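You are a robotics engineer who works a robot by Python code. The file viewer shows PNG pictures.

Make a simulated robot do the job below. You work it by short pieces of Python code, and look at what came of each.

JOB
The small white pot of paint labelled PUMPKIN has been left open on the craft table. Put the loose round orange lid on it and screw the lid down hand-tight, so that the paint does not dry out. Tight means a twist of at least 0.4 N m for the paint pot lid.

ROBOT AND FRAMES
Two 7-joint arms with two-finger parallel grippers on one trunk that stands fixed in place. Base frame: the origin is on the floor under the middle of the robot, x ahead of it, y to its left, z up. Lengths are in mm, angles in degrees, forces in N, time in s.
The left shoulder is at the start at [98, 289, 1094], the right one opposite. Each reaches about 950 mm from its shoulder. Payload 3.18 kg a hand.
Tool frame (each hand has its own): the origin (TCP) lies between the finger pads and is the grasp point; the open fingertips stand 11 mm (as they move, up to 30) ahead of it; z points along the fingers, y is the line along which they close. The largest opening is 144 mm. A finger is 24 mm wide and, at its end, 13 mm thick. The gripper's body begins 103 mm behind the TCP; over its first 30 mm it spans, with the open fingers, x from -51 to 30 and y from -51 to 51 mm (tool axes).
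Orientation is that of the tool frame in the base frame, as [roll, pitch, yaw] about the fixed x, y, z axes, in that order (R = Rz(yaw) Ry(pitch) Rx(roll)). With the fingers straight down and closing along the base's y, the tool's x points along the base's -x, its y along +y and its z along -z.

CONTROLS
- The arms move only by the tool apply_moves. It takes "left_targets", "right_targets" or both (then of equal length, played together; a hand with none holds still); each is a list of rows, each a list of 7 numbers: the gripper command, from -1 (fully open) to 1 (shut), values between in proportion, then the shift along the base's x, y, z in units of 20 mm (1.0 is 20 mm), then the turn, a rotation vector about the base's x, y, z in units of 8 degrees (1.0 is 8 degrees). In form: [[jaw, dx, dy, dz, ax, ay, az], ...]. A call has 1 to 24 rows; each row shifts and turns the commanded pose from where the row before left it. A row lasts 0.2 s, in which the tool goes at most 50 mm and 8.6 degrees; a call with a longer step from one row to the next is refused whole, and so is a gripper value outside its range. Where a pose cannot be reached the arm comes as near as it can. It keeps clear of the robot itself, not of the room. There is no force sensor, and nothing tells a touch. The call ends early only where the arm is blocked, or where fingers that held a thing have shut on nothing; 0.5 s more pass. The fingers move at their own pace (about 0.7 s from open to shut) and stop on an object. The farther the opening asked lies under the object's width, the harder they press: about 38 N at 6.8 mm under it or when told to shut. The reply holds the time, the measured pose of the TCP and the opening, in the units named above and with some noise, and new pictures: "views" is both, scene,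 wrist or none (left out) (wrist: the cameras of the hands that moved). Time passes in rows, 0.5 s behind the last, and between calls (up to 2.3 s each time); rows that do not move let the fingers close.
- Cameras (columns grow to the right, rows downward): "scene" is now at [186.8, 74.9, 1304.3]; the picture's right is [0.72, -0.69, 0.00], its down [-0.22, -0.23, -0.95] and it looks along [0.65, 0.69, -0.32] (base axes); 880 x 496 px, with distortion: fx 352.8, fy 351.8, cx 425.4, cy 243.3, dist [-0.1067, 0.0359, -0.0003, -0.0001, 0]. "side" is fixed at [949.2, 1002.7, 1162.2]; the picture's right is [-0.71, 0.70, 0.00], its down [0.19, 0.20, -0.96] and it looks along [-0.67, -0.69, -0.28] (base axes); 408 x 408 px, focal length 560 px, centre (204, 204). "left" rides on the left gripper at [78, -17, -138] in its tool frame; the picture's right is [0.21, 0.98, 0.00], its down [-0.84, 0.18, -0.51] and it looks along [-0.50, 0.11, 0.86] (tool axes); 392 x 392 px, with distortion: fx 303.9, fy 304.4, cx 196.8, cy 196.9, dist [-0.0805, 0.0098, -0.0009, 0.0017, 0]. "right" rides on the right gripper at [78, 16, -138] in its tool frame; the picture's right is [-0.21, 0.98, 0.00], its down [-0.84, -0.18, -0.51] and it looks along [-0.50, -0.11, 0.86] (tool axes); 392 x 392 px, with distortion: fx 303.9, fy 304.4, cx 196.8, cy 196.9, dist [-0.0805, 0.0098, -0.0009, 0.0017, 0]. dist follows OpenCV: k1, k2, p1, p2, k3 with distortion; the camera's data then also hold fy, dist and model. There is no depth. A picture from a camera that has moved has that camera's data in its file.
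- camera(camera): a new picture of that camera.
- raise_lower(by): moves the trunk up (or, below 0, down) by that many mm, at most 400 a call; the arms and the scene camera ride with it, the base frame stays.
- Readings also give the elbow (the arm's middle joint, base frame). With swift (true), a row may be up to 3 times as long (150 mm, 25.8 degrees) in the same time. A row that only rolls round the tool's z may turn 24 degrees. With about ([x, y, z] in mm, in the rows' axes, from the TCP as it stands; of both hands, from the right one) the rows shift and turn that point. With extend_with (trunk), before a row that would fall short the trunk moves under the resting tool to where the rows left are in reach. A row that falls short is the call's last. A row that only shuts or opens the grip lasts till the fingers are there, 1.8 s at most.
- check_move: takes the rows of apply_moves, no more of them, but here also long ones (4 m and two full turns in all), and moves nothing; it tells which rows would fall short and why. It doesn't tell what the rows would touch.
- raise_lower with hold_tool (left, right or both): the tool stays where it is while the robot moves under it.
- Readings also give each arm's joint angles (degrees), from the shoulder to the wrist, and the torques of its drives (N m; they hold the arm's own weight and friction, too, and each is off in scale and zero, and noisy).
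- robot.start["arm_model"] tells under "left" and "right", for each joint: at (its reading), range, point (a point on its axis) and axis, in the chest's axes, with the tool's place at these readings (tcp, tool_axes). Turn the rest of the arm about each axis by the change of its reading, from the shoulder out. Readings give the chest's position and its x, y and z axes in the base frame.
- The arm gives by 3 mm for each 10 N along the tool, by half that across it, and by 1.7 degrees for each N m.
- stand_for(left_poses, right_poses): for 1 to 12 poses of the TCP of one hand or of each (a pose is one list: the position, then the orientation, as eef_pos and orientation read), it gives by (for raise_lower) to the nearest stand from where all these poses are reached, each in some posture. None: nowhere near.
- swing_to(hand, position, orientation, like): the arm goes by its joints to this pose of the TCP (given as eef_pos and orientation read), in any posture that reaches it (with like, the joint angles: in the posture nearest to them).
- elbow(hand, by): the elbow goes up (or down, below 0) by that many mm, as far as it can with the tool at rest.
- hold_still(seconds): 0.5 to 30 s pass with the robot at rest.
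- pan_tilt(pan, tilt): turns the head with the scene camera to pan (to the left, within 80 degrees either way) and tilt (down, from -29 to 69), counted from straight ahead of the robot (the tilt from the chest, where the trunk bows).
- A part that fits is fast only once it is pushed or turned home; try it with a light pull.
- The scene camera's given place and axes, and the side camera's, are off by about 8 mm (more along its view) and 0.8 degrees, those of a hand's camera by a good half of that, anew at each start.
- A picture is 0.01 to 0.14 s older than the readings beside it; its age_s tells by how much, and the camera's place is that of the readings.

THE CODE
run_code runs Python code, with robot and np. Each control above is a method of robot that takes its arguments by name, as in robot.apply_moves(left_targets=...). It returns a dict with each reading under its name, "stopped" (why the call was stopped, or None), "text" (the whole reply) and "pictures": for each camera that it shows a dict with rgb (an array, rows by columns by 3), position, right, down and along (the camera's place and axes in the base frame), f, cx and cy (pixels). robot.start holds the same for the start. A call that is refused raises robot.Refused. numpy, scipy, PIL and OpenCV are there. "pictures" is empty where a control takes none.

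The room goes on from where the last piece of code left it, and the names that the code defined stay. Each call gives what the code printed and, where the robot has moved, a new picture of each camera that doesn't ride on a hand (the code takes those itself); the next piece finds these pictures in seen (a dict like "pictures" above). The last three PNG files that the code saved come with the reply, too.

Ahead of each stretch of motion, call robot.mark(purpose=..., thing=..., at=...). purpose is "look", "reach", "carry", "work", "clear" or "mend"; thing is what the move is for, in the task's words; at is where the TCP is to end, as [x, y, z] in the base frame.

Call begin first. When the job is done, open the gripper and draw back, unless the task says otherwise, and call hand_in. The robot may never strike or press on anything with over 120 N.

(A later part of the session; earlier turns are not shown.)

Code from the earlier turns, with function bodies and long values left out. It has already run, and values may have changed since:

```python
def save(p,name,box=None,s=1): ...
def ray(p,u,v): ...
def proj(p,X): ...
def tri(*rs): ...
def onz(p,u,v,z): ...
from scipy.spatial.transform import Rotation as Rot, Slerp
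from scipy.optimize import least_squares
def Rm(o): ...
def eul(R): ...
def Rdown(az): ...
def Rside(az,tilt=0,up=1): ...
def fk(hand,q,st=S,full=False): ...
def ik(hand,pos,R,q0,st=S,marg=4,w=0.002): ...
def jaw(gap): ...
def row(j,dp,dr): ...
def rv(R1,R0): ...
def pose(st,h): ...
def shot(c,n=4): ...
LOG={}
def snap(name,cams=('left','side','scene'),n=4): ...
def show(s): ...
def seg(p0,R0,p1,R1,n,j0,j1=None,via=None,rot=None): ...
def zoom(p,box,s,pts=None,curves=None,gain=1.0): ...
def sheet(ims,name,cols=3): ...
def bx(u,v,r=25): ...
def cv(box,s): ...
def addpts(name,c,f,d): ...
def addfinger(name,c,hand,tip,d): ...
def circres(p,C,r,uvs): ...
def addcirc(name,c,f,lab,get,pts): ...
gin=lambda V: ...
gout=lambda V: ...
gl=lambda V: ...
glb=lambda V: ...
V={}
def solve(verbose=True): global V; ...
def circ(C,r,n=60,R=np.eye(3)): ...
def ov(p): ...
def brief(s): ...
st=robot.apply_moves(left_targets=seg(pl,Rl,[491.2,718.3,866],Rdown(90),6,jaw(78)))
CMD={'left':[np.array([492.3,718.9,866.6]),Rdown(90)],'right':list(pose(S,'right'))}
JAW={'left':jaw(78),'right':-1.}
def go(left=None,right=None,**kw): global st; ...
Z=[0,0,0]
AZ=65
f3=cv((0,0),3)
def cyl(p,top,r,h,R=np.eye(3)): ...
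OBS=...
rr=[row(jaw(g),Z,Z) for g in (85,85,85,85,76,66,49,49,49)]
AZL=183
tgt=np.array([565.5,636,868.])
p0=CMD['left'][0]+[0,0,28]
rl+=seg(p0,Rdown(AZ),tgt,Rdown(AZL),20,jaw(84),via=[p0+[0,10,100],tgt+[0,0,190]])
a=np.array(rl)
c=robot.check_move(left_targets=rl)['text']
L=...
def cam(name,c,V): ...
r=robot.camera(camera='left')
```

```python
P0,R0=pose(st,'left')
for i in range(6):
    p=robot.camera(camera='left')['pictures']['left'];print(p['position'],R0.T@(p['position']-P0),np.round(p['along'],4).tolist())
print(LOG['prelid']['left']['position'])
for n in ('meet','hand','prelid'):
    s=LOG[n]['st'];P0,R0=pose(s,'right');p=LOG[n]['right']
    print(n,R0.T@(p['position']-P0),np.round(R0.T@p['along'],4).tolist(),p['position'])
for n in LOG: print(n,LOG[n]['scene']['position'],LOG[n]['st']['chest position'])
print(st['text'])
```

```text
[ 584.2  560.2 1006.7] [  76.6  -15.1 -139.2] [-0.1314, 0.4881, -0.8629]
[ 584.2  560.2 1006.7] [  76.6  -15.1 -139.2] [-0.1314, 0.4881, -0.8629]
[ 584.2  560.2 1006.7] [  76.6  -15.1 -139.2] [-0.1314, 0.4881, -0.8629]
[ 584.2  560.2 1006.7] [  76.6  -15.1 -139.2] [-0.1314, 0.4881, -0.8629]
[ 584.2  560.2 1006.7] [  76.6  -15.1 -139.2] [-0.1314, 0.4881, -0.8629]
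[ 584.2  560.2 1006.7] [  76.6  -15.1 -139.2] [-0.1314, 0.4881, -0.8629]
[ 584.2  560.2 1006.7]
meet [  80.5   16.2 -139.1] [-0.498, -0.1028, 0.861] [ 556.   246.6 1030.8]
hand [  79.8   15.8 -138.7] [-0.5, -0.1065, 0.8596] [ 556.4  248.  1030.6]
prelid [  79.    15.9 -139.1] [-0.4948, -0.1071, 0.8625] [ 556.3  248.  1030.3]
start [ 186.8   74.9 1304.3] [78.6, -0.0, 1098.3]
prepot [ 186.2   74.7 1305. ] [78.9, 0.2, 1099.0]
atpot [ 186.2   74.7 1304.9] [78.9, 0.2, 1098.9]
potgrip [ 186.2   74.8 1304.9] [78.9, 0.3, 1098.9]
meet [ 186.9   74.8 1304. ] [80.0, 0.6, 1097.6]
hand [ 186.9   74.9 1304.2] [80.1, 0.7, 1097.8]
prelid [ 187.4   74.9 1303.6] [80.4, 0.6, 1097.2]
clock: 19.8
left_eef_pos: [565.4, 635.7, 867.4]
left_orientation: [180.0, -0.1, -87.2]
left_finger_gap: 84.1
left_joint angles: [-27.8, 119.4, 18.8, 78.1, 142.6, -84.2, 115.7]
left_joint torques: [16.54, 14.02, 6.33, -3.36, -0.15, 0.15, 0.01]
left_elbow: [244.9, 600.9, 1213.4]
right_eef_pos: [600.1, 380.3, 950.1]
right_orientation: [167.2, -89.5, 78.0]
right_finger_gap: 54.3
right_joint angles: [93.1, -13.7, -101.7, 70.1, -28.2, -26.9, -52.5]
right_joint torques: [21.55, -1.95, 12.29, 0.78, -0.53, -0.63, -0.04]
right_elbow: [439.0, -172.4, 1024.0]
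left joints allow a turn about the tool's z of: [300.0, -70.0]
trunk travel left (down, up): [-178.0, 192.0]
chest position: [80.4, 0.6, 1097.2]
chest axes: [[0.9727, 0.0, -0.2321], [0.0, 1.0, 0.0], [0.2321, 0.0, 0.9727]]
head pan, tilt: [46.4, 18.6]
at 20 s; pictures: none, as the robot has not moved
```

```python
MOUNT={}
for h in('left','right'):
    ps=[];Ms=[]
    for n in LOG:
        if h in LOG[n]:
            P0,R0=pose(LOG[n]['st'],h);p=LOG[n][h];ps.append(R0.T@(p['position']-P0));Ms.append(R0.T@np.stack([p['right'],p['down'],p['along']],1))
    U,_,Vt=np.linalg.svd(np.mean(Ms,0));MOUNT[h]=(np.mean(ps,0),U@Vt)
def cam(name,c,V):
    p=dict(LOG[name][c])
    if c in MOUNT:
        P0,R0=pose(LOG[name]['st'],c);p['position']=P0+R0@MOUNT[c][0];M=R0@MOUNT[c][1]
    else:
        U,_,Vt=np.linalg.svd(np.stack([p['right'],p['down'],p['along']],1));M=U@Vt
    p['position']=p['position']+M@V['p_'+c]; M=M@Rot.from_rotvec(np.radians(V['r_'+c])).as_matrix()
    p['right'],p['down'],p['along']=M.T; return p
addpts('prelid','left',f3,dict(s8=(422,353),s1=(213,501),chip=(73,597),c1=(1011,659),c2=(1118,876),s7=(47,250)))
OBS=[o for o in OBS if o[:3]!=('prelid','left','s7')]
addfinger('prelid','left','left','tip85',{(1,-1):f3(365,425),(-1,-1):f3(355,533),(1,1):f3(795,508),(-1,1):f3(760,608)})
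f=cv((150,270),7)
addfinger('prelid','side','left','tip85',{(1,1):f(643,498),(-1,1):f(764,555),(-1,-1):f(399,783)})
addcirc('prelid','left',f3,'lid',gl,[(437,452),(570,576),(707,445),(575,322),(474,540),(668,537)])
addcirc('prelid','left',f3,'lidb',glb,[(570,313)])
solve()
p=cam('prelid','left',V);zoom(p,(130,85,250,205),9,curves=ov(p)[2:]).save('a.png')
```

```text
rms 0.6595530448842344
p_left [2.31, 0.24, 2.83] +- [0.25, 0.33, 0.56]
r_left [0.31, 0.18, 0.21] +- [0.06, 0.06, 0.07]
p_right [2.98, -5.07, -1.77] +- [0.51, 0.93, 1.15]
r_right [0.0, -0.04, -0.04] +- [0.22, 0.12, 0.19]
p_side [-6.77, -1.49, 2.47] +- [1.45, 1.54, 0.86]
r_side [0.11, 0.11, -0.2] +- [0.12, 0.11, 0.09]
p_scene [-1.74, 0.24, 11.4] +- [2.33, 2.18, 1.8]
r_scene [0.34, -0.1, 0.06] +- [0.14, 0.14, 0.14]
zt [798.19] +- [0.54]
fw [11.92] +- [0.1]
tip144 [10.98] +- [0.47]
tip95 [25.7] +- [0.56]
pot [491.93, 718.05, 858.95] +- [0.27, 0.21, 0.59]
potr [26.22, 28.07] +- [0.18, 0.23]
lid [566.23, 635.71, 807.73] +- [0.21, 0.21, 0.57]
lidr [30.9] +- [0.14]
gapoff [0.66] +- [0.15]
stick [570.57, 498.82, 799.66] +- [0.39, 0.44, 0.61]
disc1 [671.81, 770.34, 806.92] +- [1.65, 0.89, 1.77]
tip85 [27.13] +- [0.53]
tip78 [28.21] +- [0.58]
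  big prepot left in [-0.3  2.4 -1.3  0.3 -0.8  0.7]
at 20 s; pictures: a.png
```

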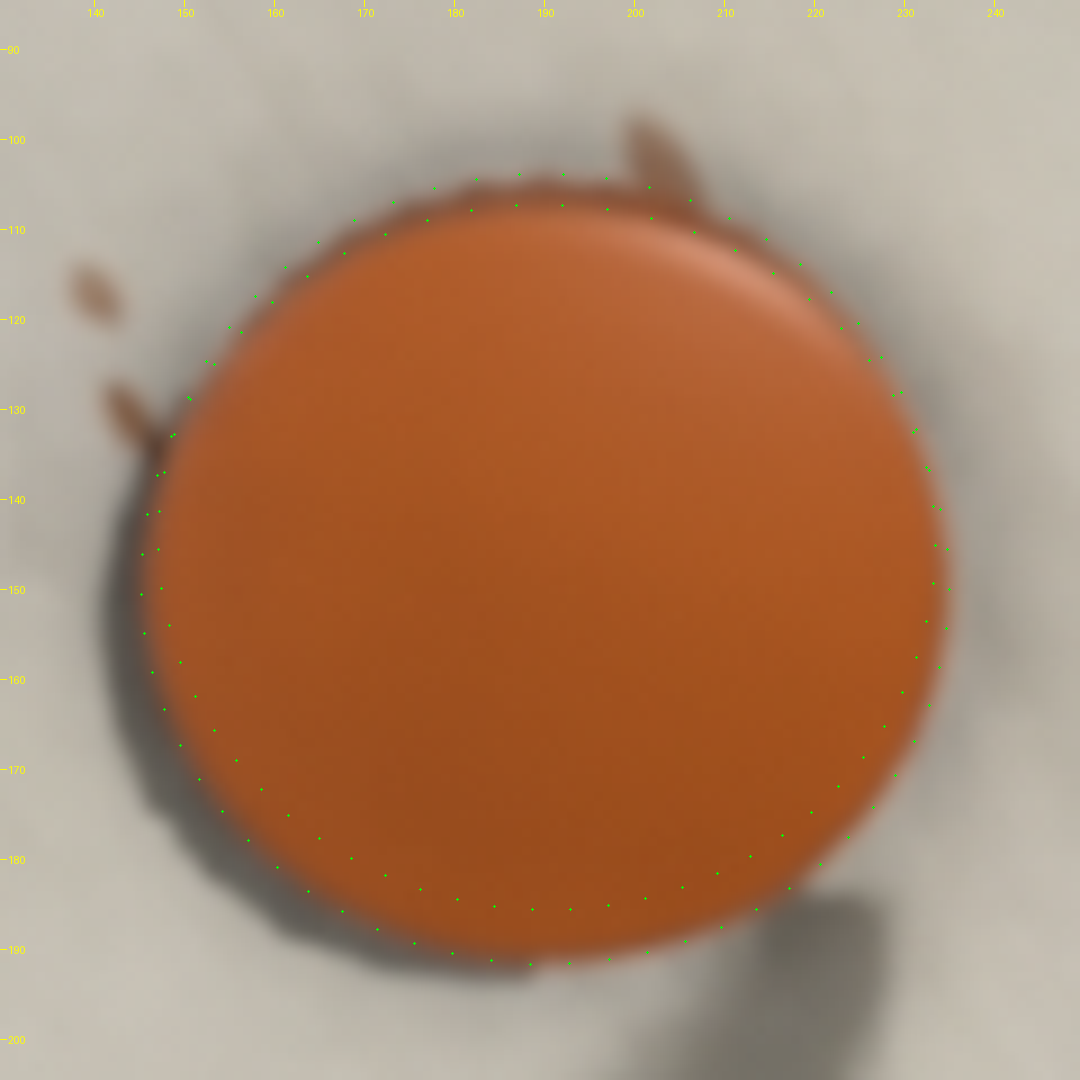

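```python
go(left=seg(*CMD['left'],CMD['left'][0]+[.7,0,-38],Rdown(AZL),4,jaw(74)));brief(st);print(CMD['left'][0])
L=snap('atlid',cams=('left','side'))
p=cam('atlid','left',V);zoom(p,(90,85,290,245),5,curves=ov(p)[2:]).save('a.png');zoom(L['side'],(170,330,290,408),8).save('c.png')
```

```text
stopped None t 21.0
left [566.3, 636.4, 829.5] [180.0, -0.1, -87.2] gap 73.8 
   q [-32.8, 119.2, 19.5, 78.0, 140.3, -78.7, 113.9] 
   T [16.19, 12.67, 6.38, -3.44, -0.17, 0.23, 0.03]
right [600.2, 380.4, 950.1] [167.2, -89.5, 78.0] gap 54.3 
   q [93.1, -13.7, -101.7, 70.1, -28.2, -27.0, -52.5] 
   T [21.46, -1.92, 12.32, 0.6, -0.57, -0.63, -0.04]
left joints allow a turn about the tool's z of [300.0, -70.0]
[566.2 636.  830. ]
at 21 s; pictures: scene, side, a.png, c.png
```

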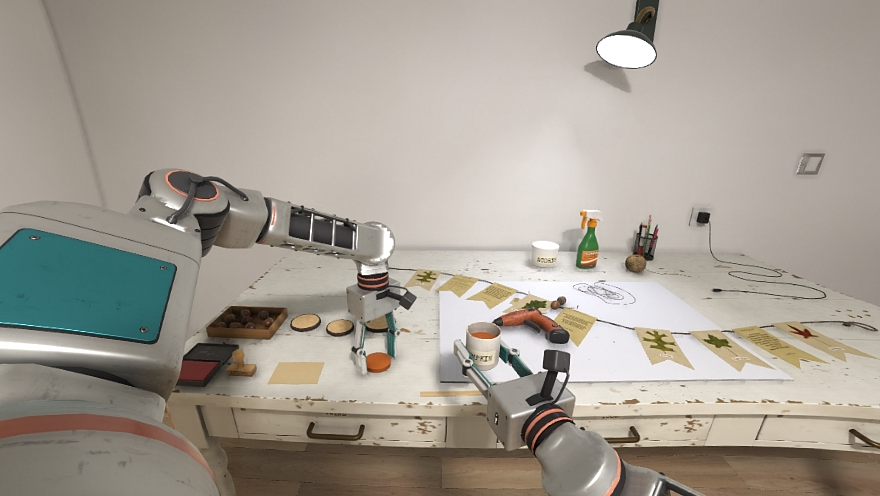

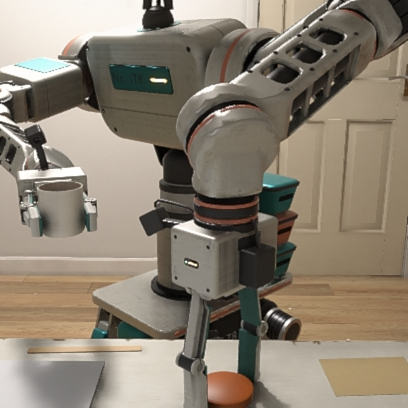

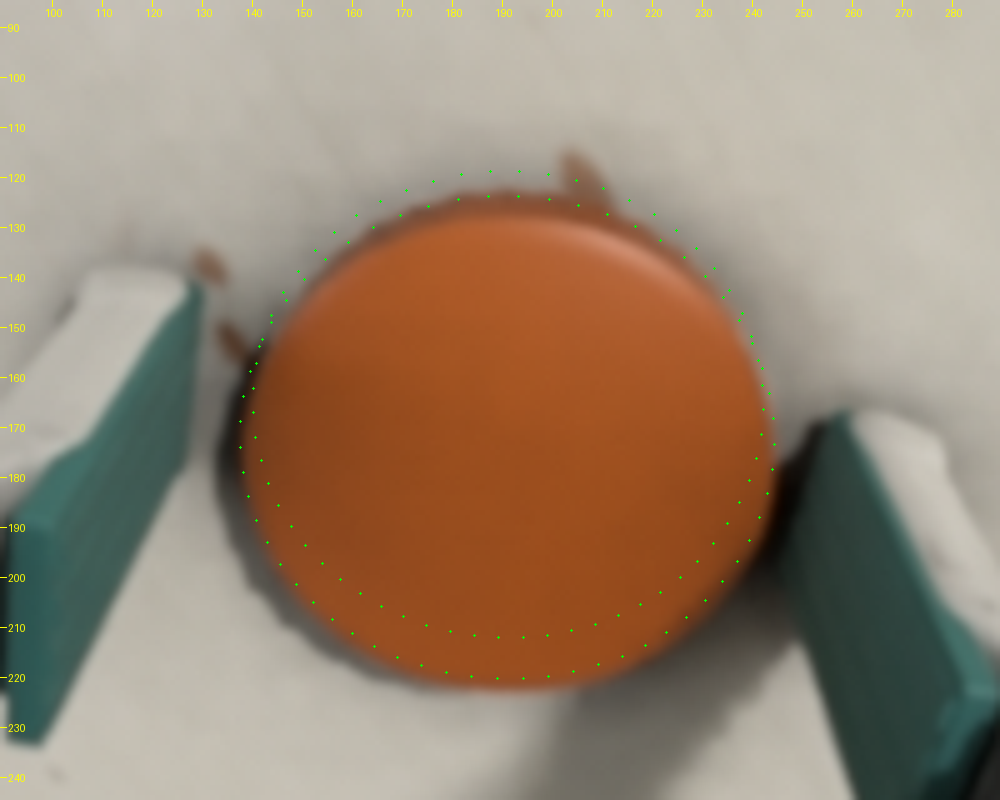

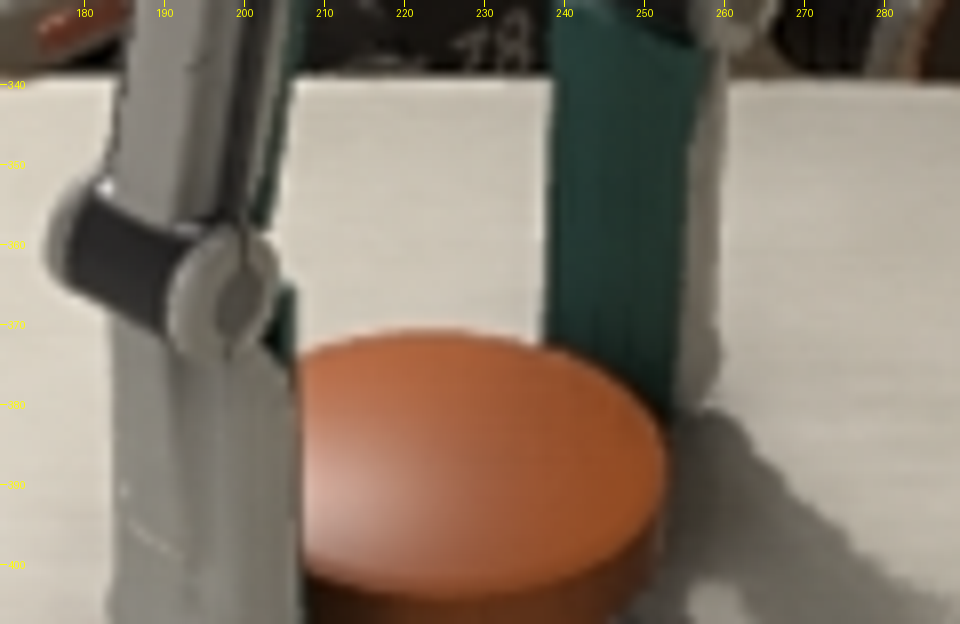

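```python
go(left=[row(jaw(64),[0,.6,0],Z),row(jaw(56.5),Z,Z),row(jaw(56.5),Z,Z)]);brief(st)
L=snap('lidgrip',cams=('left','side'))
p=cam('lidgrip','left',V);P0,R0=pose(st,'left')
zoom(p,(90,85,290,245),5,curves=[proj(p,circ(P0+R0@[0,0,21.8],30.9,90,R0))]).save('a.png');zoom(L['side'],(170,330,290,408),8).save('c.png')
```

```text
stopped None t 22.1
left [567.3, 636.8, 829.0] [180.0, -0.1, -87.2] gap 61.8 
   q [-32.7, 119.1, 19.4, 78.1, 140.2, -78.7, 113.8] 
   T [16.79, 13.02, 6.2, -3.17, -0.11, 0.06, 0.09]
right [600.3, 380.2, 949.9] [170.3, -89.6, 75.0] gap 54.3 
   q [93.0, -13.7, -101.7, 70.1, -28.2, -26.9, -52.5] 
   T [21.89, -2.07, 12.06, 1.0, -0.47, -0.68, -0.06]
left joints allow a turn about the tool's z of [300.0, -70.0]
at 22 s; pictures: scene, side, a.png, c.png
```

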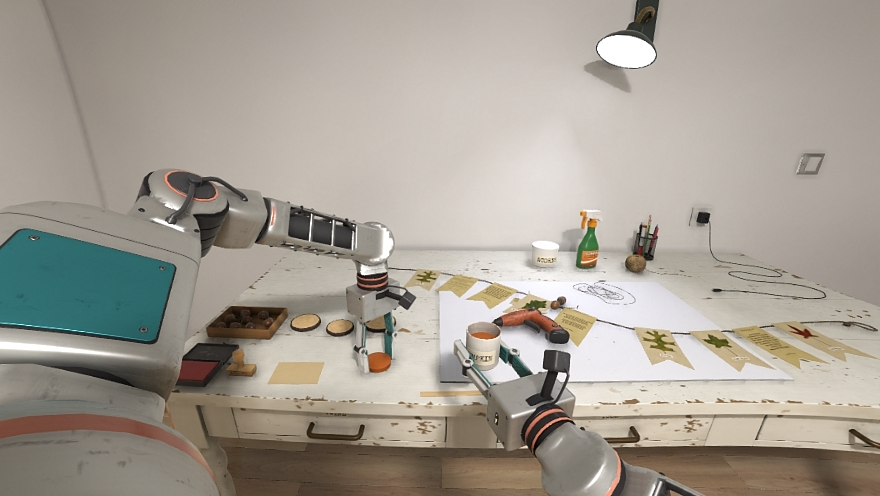

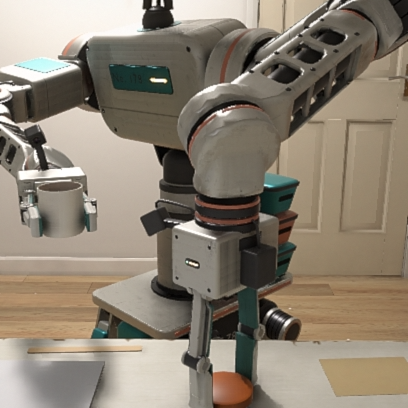

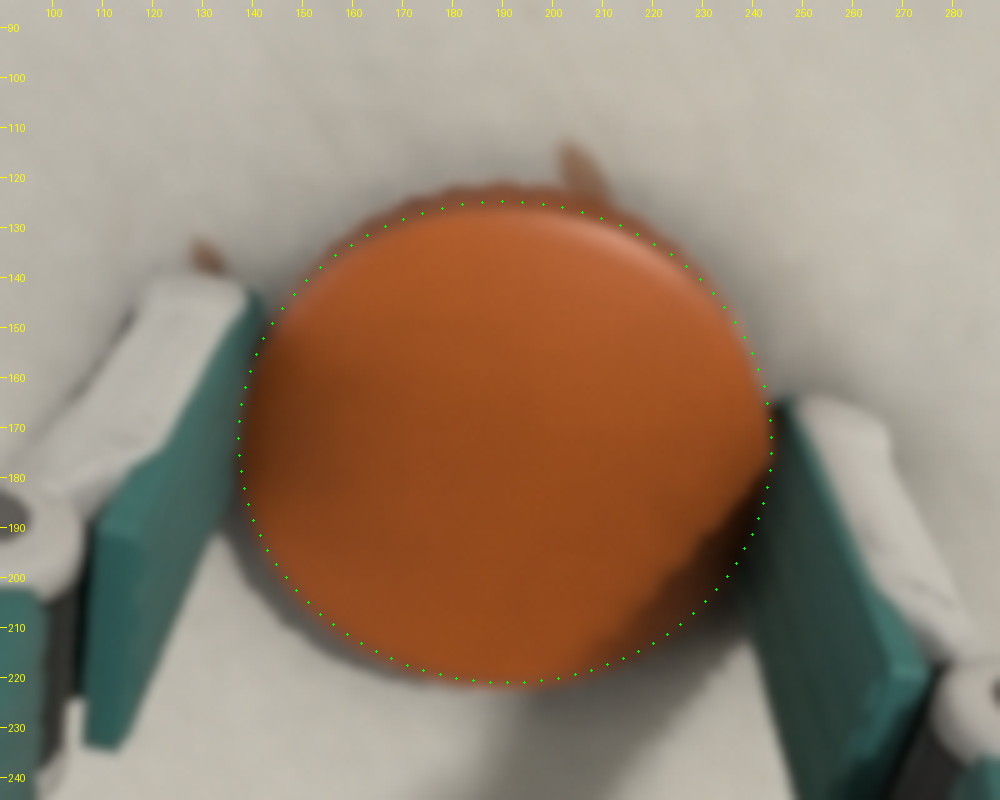

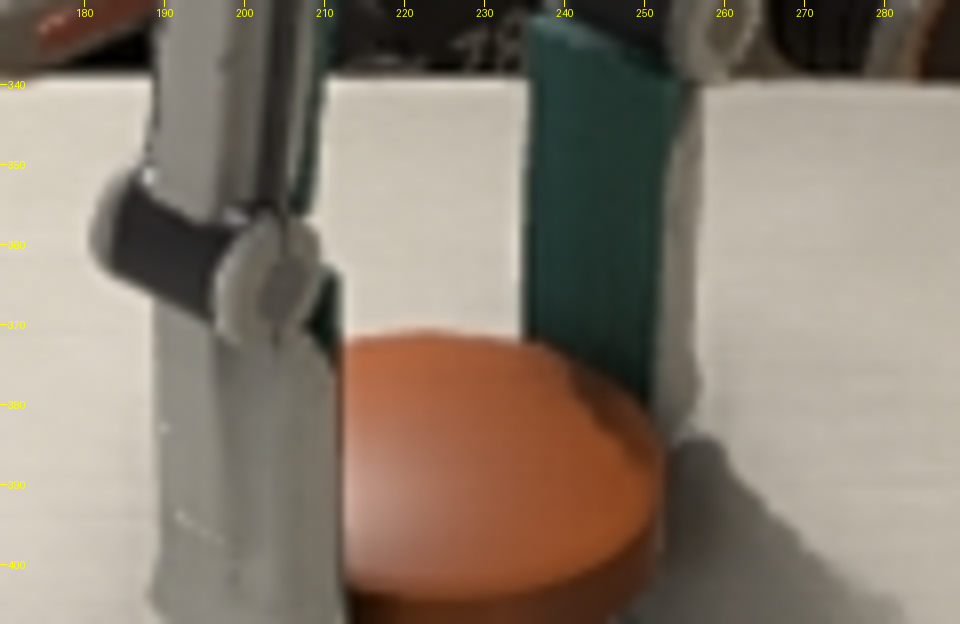

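```python
tgt=np.array([599.3,378.8,1032.])
rl=seg(*CMD['left'],tgt,Rdown(AZL),15,JAW['left'],via=[CMD['left'][0]+[0,0,200],tgt+[0,10,90]])
a=np.array(rl);print(CMD['left'][0]+20*np.cumsum(a[:,1:4],0),np.linalg.norm(a[:,1:4],axis=1).max()*20)
c=robot.check_move(left_targets=rl)['text'];print(c)
if c.startswith('every row'):
    robot.mark(purpose='carry',thing='orange lid, onto the pot',at=[599,378.5,1015])
    go(left=rl); brief(st)
    L=snap('hover',cams=('left','right','side','scene'))
    zoom(L['left'],(60,60,320,320),4).save('a.png');zoom(L['right'],(80,30,280,280),5).save('b.png');sheet([zoom(L['side'],(10,140,110,245),8),zoom(L['scene'],(445,295,525,375),10)],'c.png')
```

```text
[[ 566.3  635.9  848. ]
 [ 566.7  632.6  873. ]
 [ 567.8  624.8  903.4]
 [ 569.7  610.5  936.8]
 [ 572.5  589.2  970.6]
 [ 576.2  561.3 1002.1]
 [ 580.5  528.7 1028.8]
 [ 585.   494.2 1048.9]
 [ 589.3  461.  1061.5]
 [ 593.   432.2 1066.4]
 [ 595.8  409.7 1064.8]
 [ 597.7  394.1 1058.3]
 [ 598.8  384.8 1049.2]
 [ 599.2  380.4 1039.7]
 [ 599.3  378.8 1032. ]] 42.38886707659873
every row is in reach
stopped None t 25.6
left [598.3, 378.9, 1030.6] [180.0, -0.1, -87.2] gap 61.8 
   q [-23.9, 138.7, 39.2, 89.2, 157.8, -99.3, 151.4] 
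   T [18.62, 7.33, 6.32, -4.37, -0.17, 0.21, 0.0]
right [600.1, 380.3, 950.2] [165.2, -89.5, 79.8] gap 54.3 
   q [92.9, -13.7, -101.7, 70.0, -28.4, -26.8, -52.4] 
   T [21.49, -2.14, 11.97, 0.83, -0.41, -0.69, -0.07]
left joints allow a turn about the tool's z of [360.0, -30.0]
at 26 s; pictures: scene, side, a.png, b.png, c.png
```

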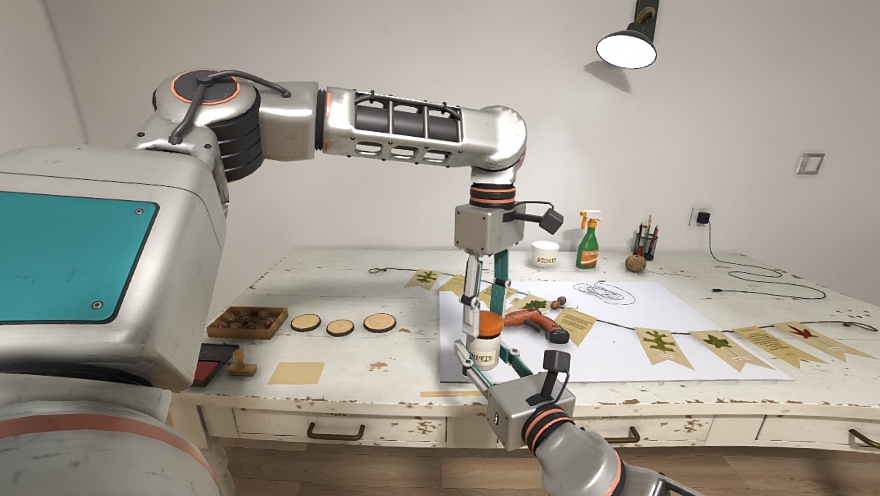

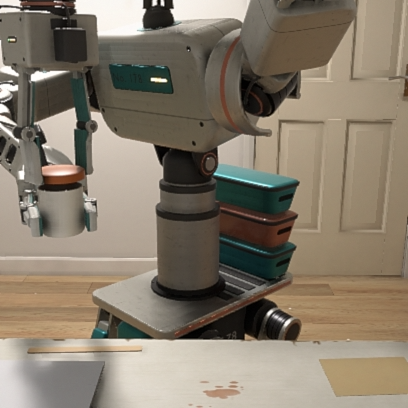

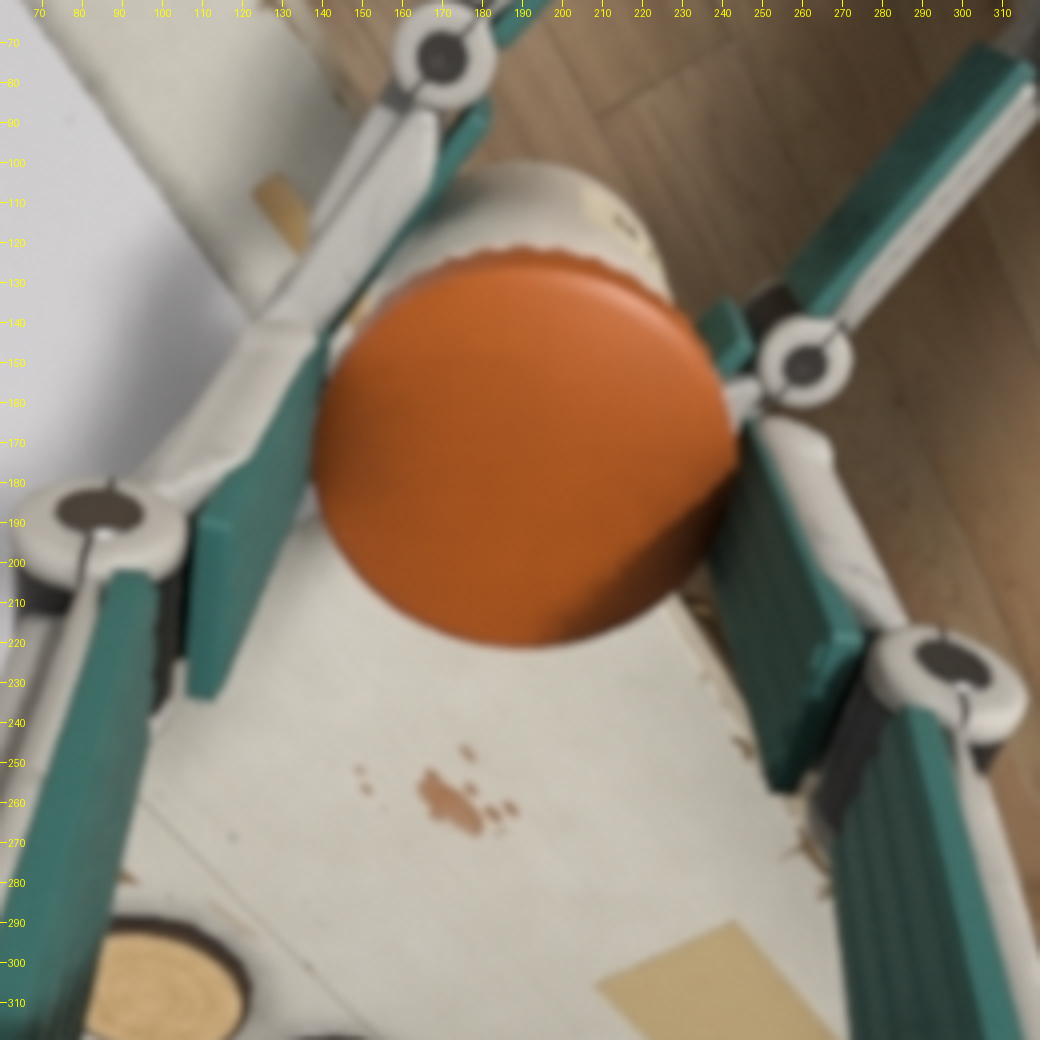

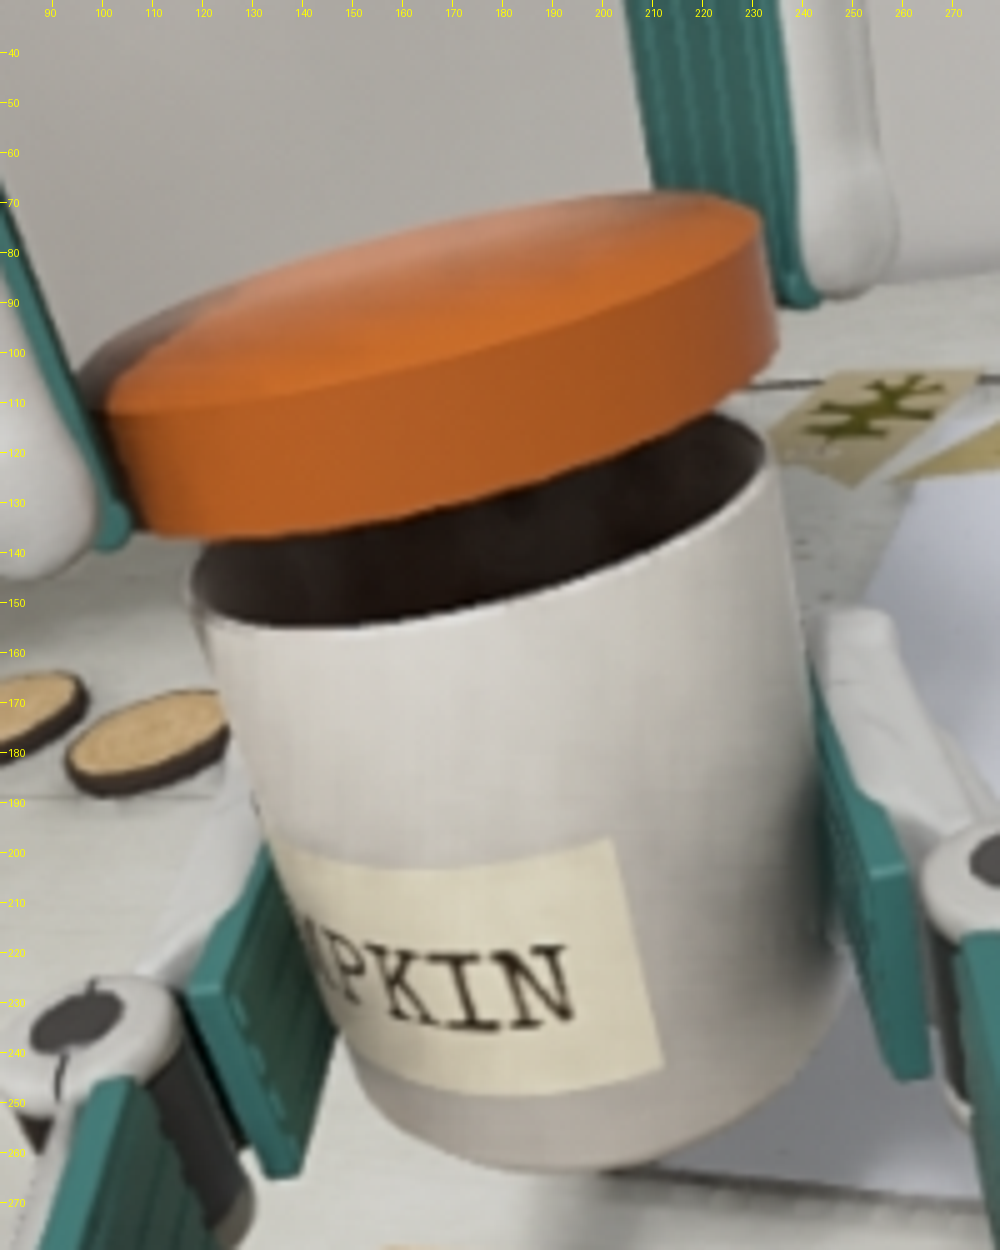

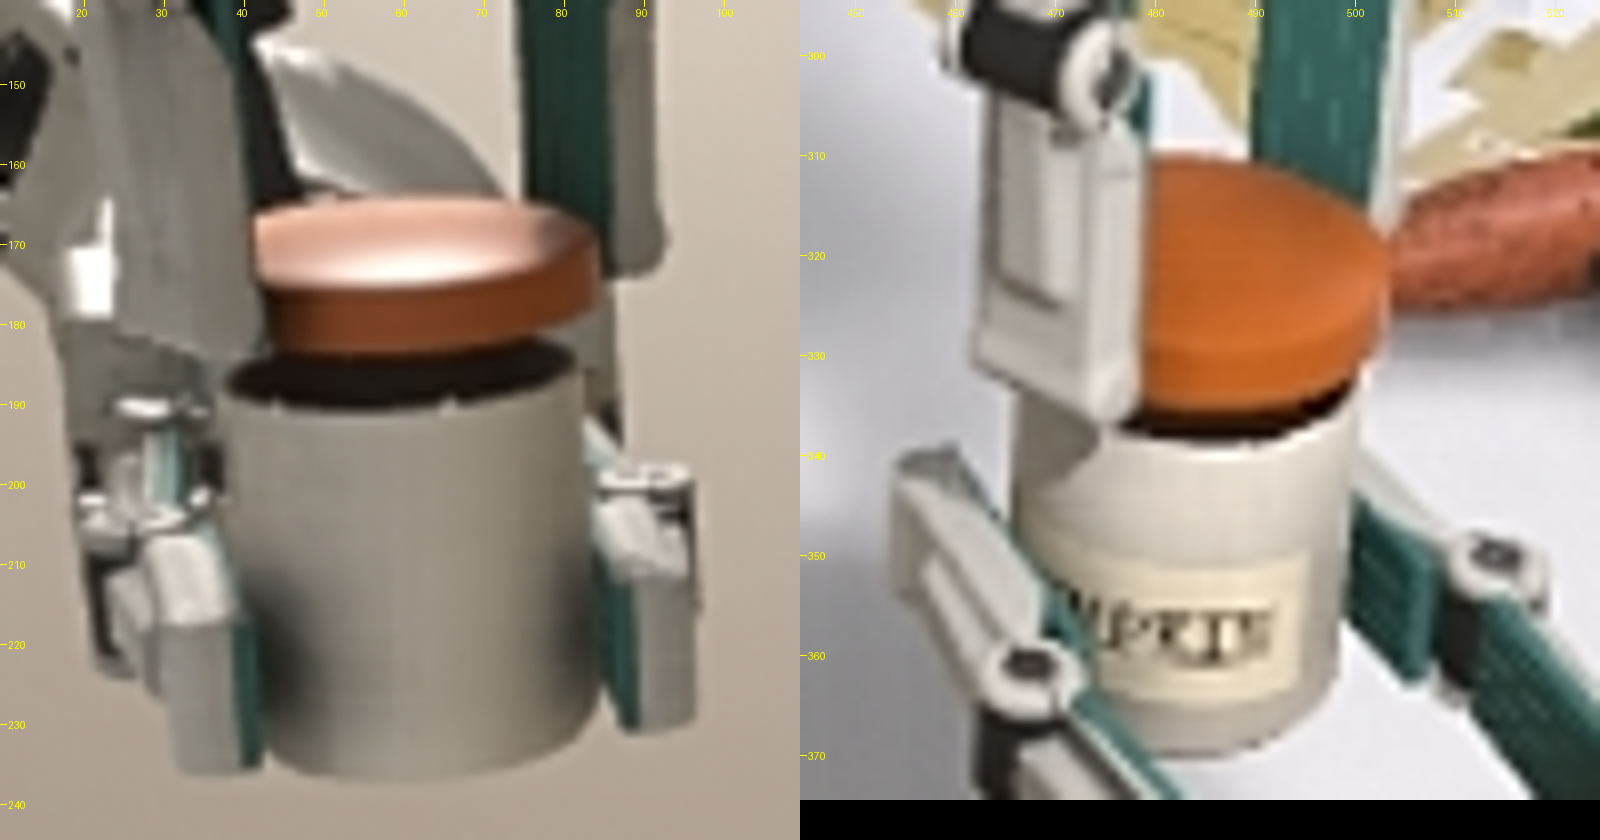

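```python
def tiltR(t): return Rot.from_rotvec(np.radians([t[0],t[1],0])).as_matrix()
def pdist(poly,pts):
    a=poly;b=np.roll(poly,-1,0);d=b-a;out=[]
    for q in pts:
        t=np.clip(((q-a)*d).sum(1)/(d*d).sum(1),0,1);e=q-(a+t[:,None]*d);n=np.linalg.norm(e,axis=1);i=n.argmin()
        out.append(n[i]*np.sign(d[i,0]*e[i,1]-d[i,1]*e[i,0]))
    return np.array(out)
from scipy.spatial import ConvexHull
def hull(*c):
    a=np.vstack(c);return a[ConvexHull(a).vertices]
fr=cv((80,30),5);fr0=cv((90,80),6);fl=cv((60,60),4);fsd=cv((10,140),8);fsc=lambda x,y:cv((445,295),10)(x-800,y)
D=[('right','pin',fr0,[(181,402),(350,270),(500,216),(690,197),(850,250),(750,347),(550,423),(320,455)]),
('right','phull',fr0,[(161,415),(205,540),(255,700),(873,260),(893,400),(365,980),(590,1106),(850,1030),(430,1058)]),
('right','ltop',fr,[(150,413),(350,383),(550,328),(700,268),(760,220),(680,191),(450,217),(250,277)]),
('right','lbot',fr,[(230,539),(400,518),(550,478),(700,417),(779,345)]),
('left','ltop',fl,[(311,455),(520,649),(739,455),(520,263),(380,597),(670,590)]),
('left','phull',fl,[(520,160),(610,190),(660,260)]),
('side','ltop',fsd,[(420,196),(400,287),(598,238)]),('side','lbot',fsd,[(400,353),(560,328)]),
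('side','pin',fsd,[(226,384),(380,408),(576,360)]),('side','phull',fsd,[(222,450),(583,420),(420,779)]),
('scene','ltop',fsc,[(1190,153),(1390,270),(1220,346)]),('scene','lbot',fsc,[(1220,411),(1340,378)]),
('scene','pin',fsc,[(1220,440),(1320,415)]),('scene','phull',fsc,[(1012,480),(1354,500),(1190,759),(1342,640)])]
def shapes(p,x):
    C=x[0:3];Rp=tiltR(x[3:5]);Lc=x[5:8];Rl=tiltR(x[8:10]);rp,ri,hp,rl,hl=x[10:15]
    return dict(pin=proj(p,circ(C,ri,90,Rp)),phull=hull(proj(p,circ(C-Rp[:,2]*.7,rp,90,Rp)),proj(p,circ(C-Rp[:,2]*(hp-4),rp,90,Rp)),proj(p,circ(C-Rp[:,2]*hp,rp-2.5,90,Rp))),lbot=proj(p,circ(Lc,rl,90,Rl)),ltop=proj(p,circ(Lc+Rl[:,2]*hl,rl,90,Rl)))
CN=['right','left','side','scene']
x0=np.r_[599,378.3,989.2,0,0,598.3,378.9,999,0,0,28,26.2,60,31,9.5,np.zeros(12)]
sg=np.r_[3,3,3,1.5,1.5,3,3,3,1.5,1.5,.25,.3,1,.25,1,np.ones(12)*1.5]
def cams(x):
    o={}
    for i,c in enumerate(CN):
        p=cam('hover',c,V);p['position']=p['position']+x[15+3*i:18+3*i];o[c]=p
    return o
def f(x):
    sh={c:shapes(p,x) for c,p in cams(x).items()}
    return np.concatenate([pdist(sh[c][k],np.array([g(*q) for q in pts]))/.45 for c,k,g,pts in D]+[(x-x0)/sg])
s=least_squares(f,x0,loss='soft_l1',f_scale=2);x=s.x;Cv=np.linalg.inv(s.jac.T@s.jac)
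print(np.round(x,2).tolist(),np.sqrt(np.mean(s.fun**2)));print(np.sqrt(np.diag(Cv)))
print('lid-pot',x[5:8]-x[:3],[np.sqrt(Cv[i,i]+Cv[i+5,i+5]-2*Cv[i,i+5]) for i in range(3)])
XH=x.copy();PR=cams(x)['right']
zoom(PR,(80,30,280,280),5,curves=list(shapes(PR,x).values())).save('a.png')
```

```text
[599.95, 378.58, 990.02, -0.15, 0.34, 598.61, 378.43, 1000.48, 0.44, -0.14, 27.96, 26.26, 59.58, 30.91, 10.17, 0.02, -0.52, -2.66, 0.33, -0.77, 1.86, -0.24, 0.11, -0.37, -0.42, 1.3, 0.22] 0.771177182788301
[0.8 0.9 0.9 0.3 0.2 0.8 0.9 0.9 0.2 0.2 0.1 0.2 0.3 0.2 0.1 0.8 0.9 0.9
 0.8 0.9 1.2 1.  1.3 1.  1.2 1.  1.1]
lid-pot [-1.3 -0.1 10.5] [np.float64(0.2497043405921228), np.float64(0.4293965140266541), np.float64(0.1956896015617397)]
at 26 s; pictures: a.png
```

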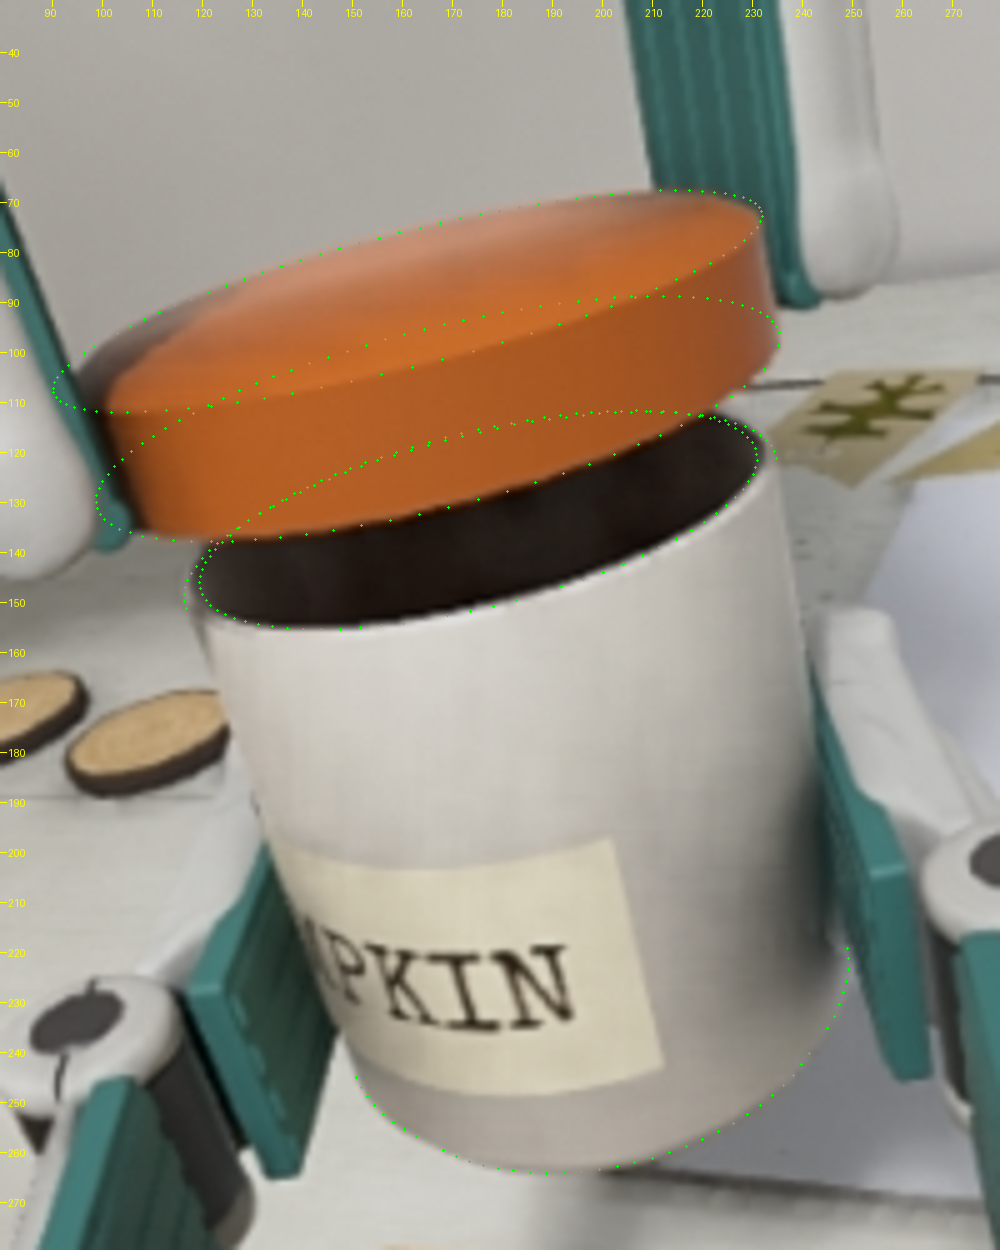

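```python
j=JAW['left']
go(left=[row(j,[.9,.1,-3],Z),row(j,[.3,0,-4.5],Z),row(j,[0,0,-4],Z),row(j,[0,0,-2.5],Z),row(j,[0,0,-1.5],Z)]);brief(st);print(CMD['left'][0])
from scipy.ndimage import map_coordinates,gaussian_filter
def lidfit(p,guess):
    """lid's bottom centre against the pot's rim, from the orange outline in the right camera"""
    im=p['rgb'].astype(float);o=gaussian_filter(im[...,0]-im[...,2],.5)
    y=np.array(guess,float)
    def sh(y):
        x=XH.copy();x[5:8]=XH[:3]+y[:3];x[8:10]=y[3:5];s=shapes(PR,x);return s
    for rng in (9,4,3):
        s=sh(y);h=hull(s['lbot'],s['ltop']);c=h.mean(0);pts=[]
        for i in range(len(h)):
            t=h[(i+1)%len(h)]-h[i-1];n=np.array([t[1],-t[0]])/np.linalg.norm(t);n*=np.sign(n@(h[i]-c))
            k=np.arange(-rng,rng,.2);q=h[i]+k[:,None]*n;v=map_coordinates(o,[q[:,1],q[:,0]],order=1);g=map_coordinates(im[...,1]-im[...,0],[q[:,1],q[:,0]],order=1)
            if v[0]>70 and v[-1]<40 and g.max()<12:
                pts.append(q[np.argmax(v<(v[0]+v[-1])/2)])
        pts=np.array(pts)
        def f(y):
            s=sh(y);return np.r_[pdist(hull(s['lbot'],s['ltop']),pts)/.7,y[3:5]/2,y[:2]/2]
        y=least_squares(f,y,loss='soft_l1').x
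    return y,sh(y),pts
def look(name,guess):
    L=snap(name,cams=('left','right','side'),n=2);y,s,pts=lidfit(L['right'],guess);print('lid-pot',np.round(y,2).tolist(),len(pts))
    zoom(L['right'],(80,60,280,280),5,curves=[s['lbot'],s['ltop'],s['phull']],pts=[(201.5,197),(212,242.3)]).save('a.png')
    sheet([zoom(L['side'],(10,145,110,245),7),zoom(L['left'],(100,80,275,255),4)],'b.png');return y
print(lidfit(LOG['hover']['right'],[-1,0,10,0,0])[0])
Y=look('set',[0,0,-4,0,0])
```

```text
stopped None t 26.9
left [599.4, 379.6, 1017.3] [180.0, -0.1, -87.2] gap 61.8 
   q [-25.0, 138.3, 38.8, 90.1, 156.1, -97.2, 150.9] 
   T [17.81, 6.9, 5.86, -4.55, -0.41, 0.01, 0.05]
right [600.2, 380.5, 950.0] [156.7, -89.6, 88.5] gap 54.3 
   q [93.0, -13.7, -101.8, 70.0, -28.3, -26.9, -52.5] 
   T [21.7, -2.51, 12.49, 0.52, -0.47, -0.73, -0.02]
left joints allow a turn about the tool's z of [360.0, -30.0]
[ 600.5  378.9 1016.5]
[ 3.7  8.   8.3  1.4 -2.4]
lid-pot [0.12, 1.42, -4.21, 0.63, 0.15] 56
at 27 s; pictures: scene, side, a.png, b.png
```

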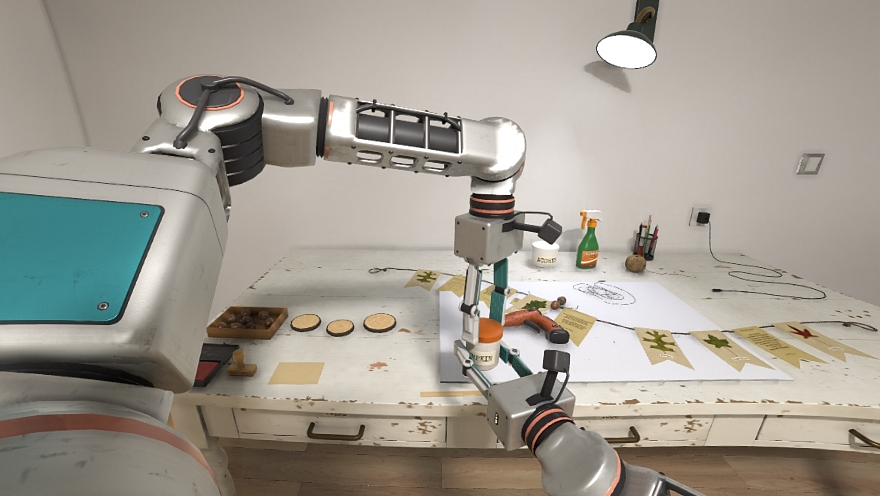

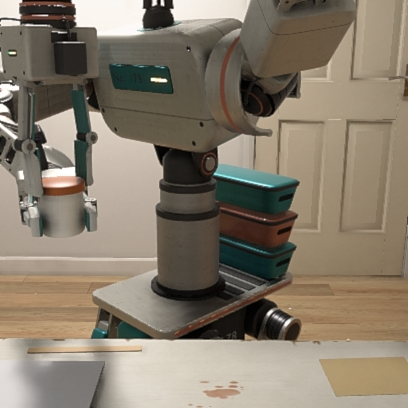

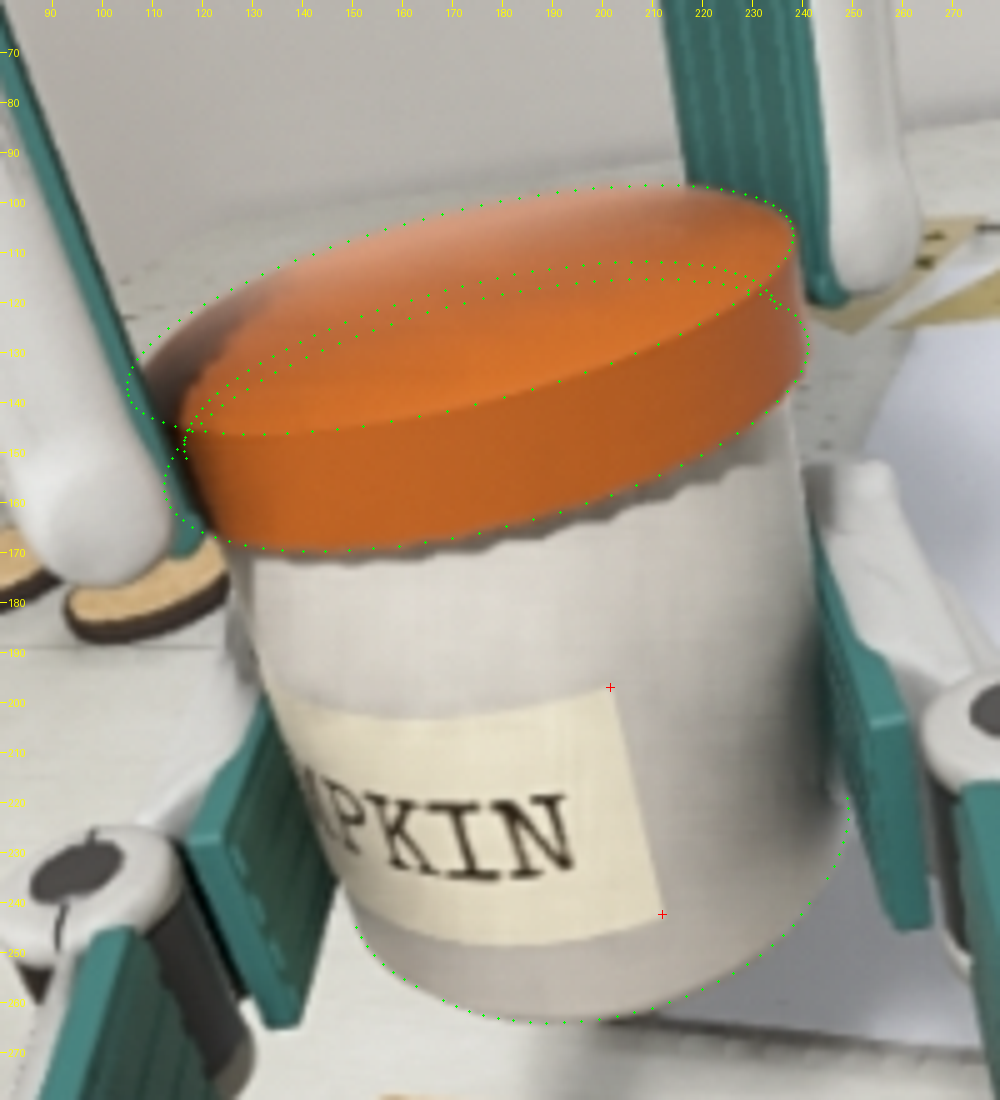

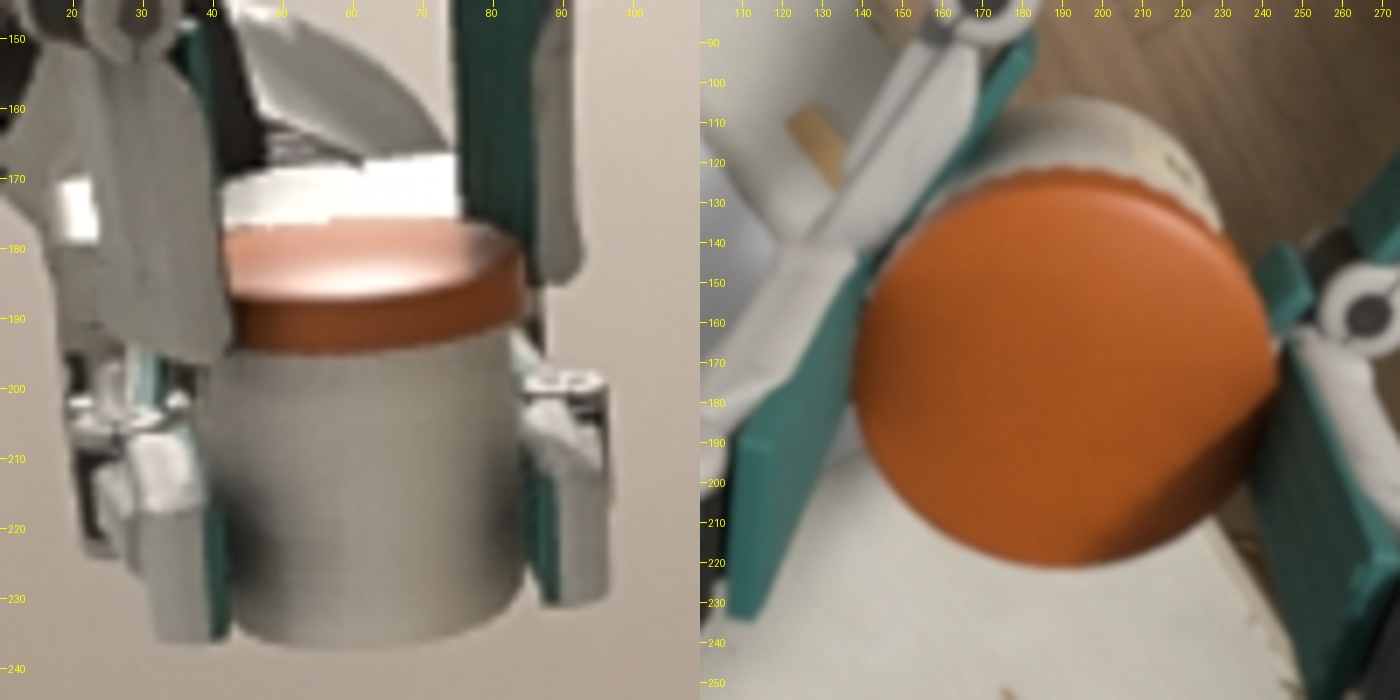

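```python
robot.mark(purpose='work',thing='orange lid: seat it and screw it down',at=[600,379,1013])
go(left=[row(j,[0,-.2,-1.5],Z),row(j,[0,0,-1.2],Z)]);brief(st);print(CMD['left'][0])
Y=look('set2',[0,0,-5,0,0])
```

```text
stopped None t 27.6
left [598.8, 378.0, 1014.9] [180.0, -0.1, -87.2] gap 61.8 
   q [-25.0, 138.3, 38.8, 90.2, 156.0, -97.1, 150.8] 
   T [16.33, 7.66, 5.11, -3.81, -0.42, 0.21, 0.06]
right [600.2, 379.8, 950.0] [167.0, -89.7, 78.3] gap 54.3 
   q [92.8, -13.7, -101.7, 69.9, -28.5, -26.8, -52.4] 
   T [23.64, -2.72, 14.4, 1.06, -0.86, -1.14, -0.01]
left joints allow a turn about the tool's z of [360.0, -30.0]
[ 600.5  378.7 1013.8]
lid-pot [0.29, 1.54, -4.31, 0.55, -0.02] 57
at 28 s; pictures: scene, side, a.png, b.png
```

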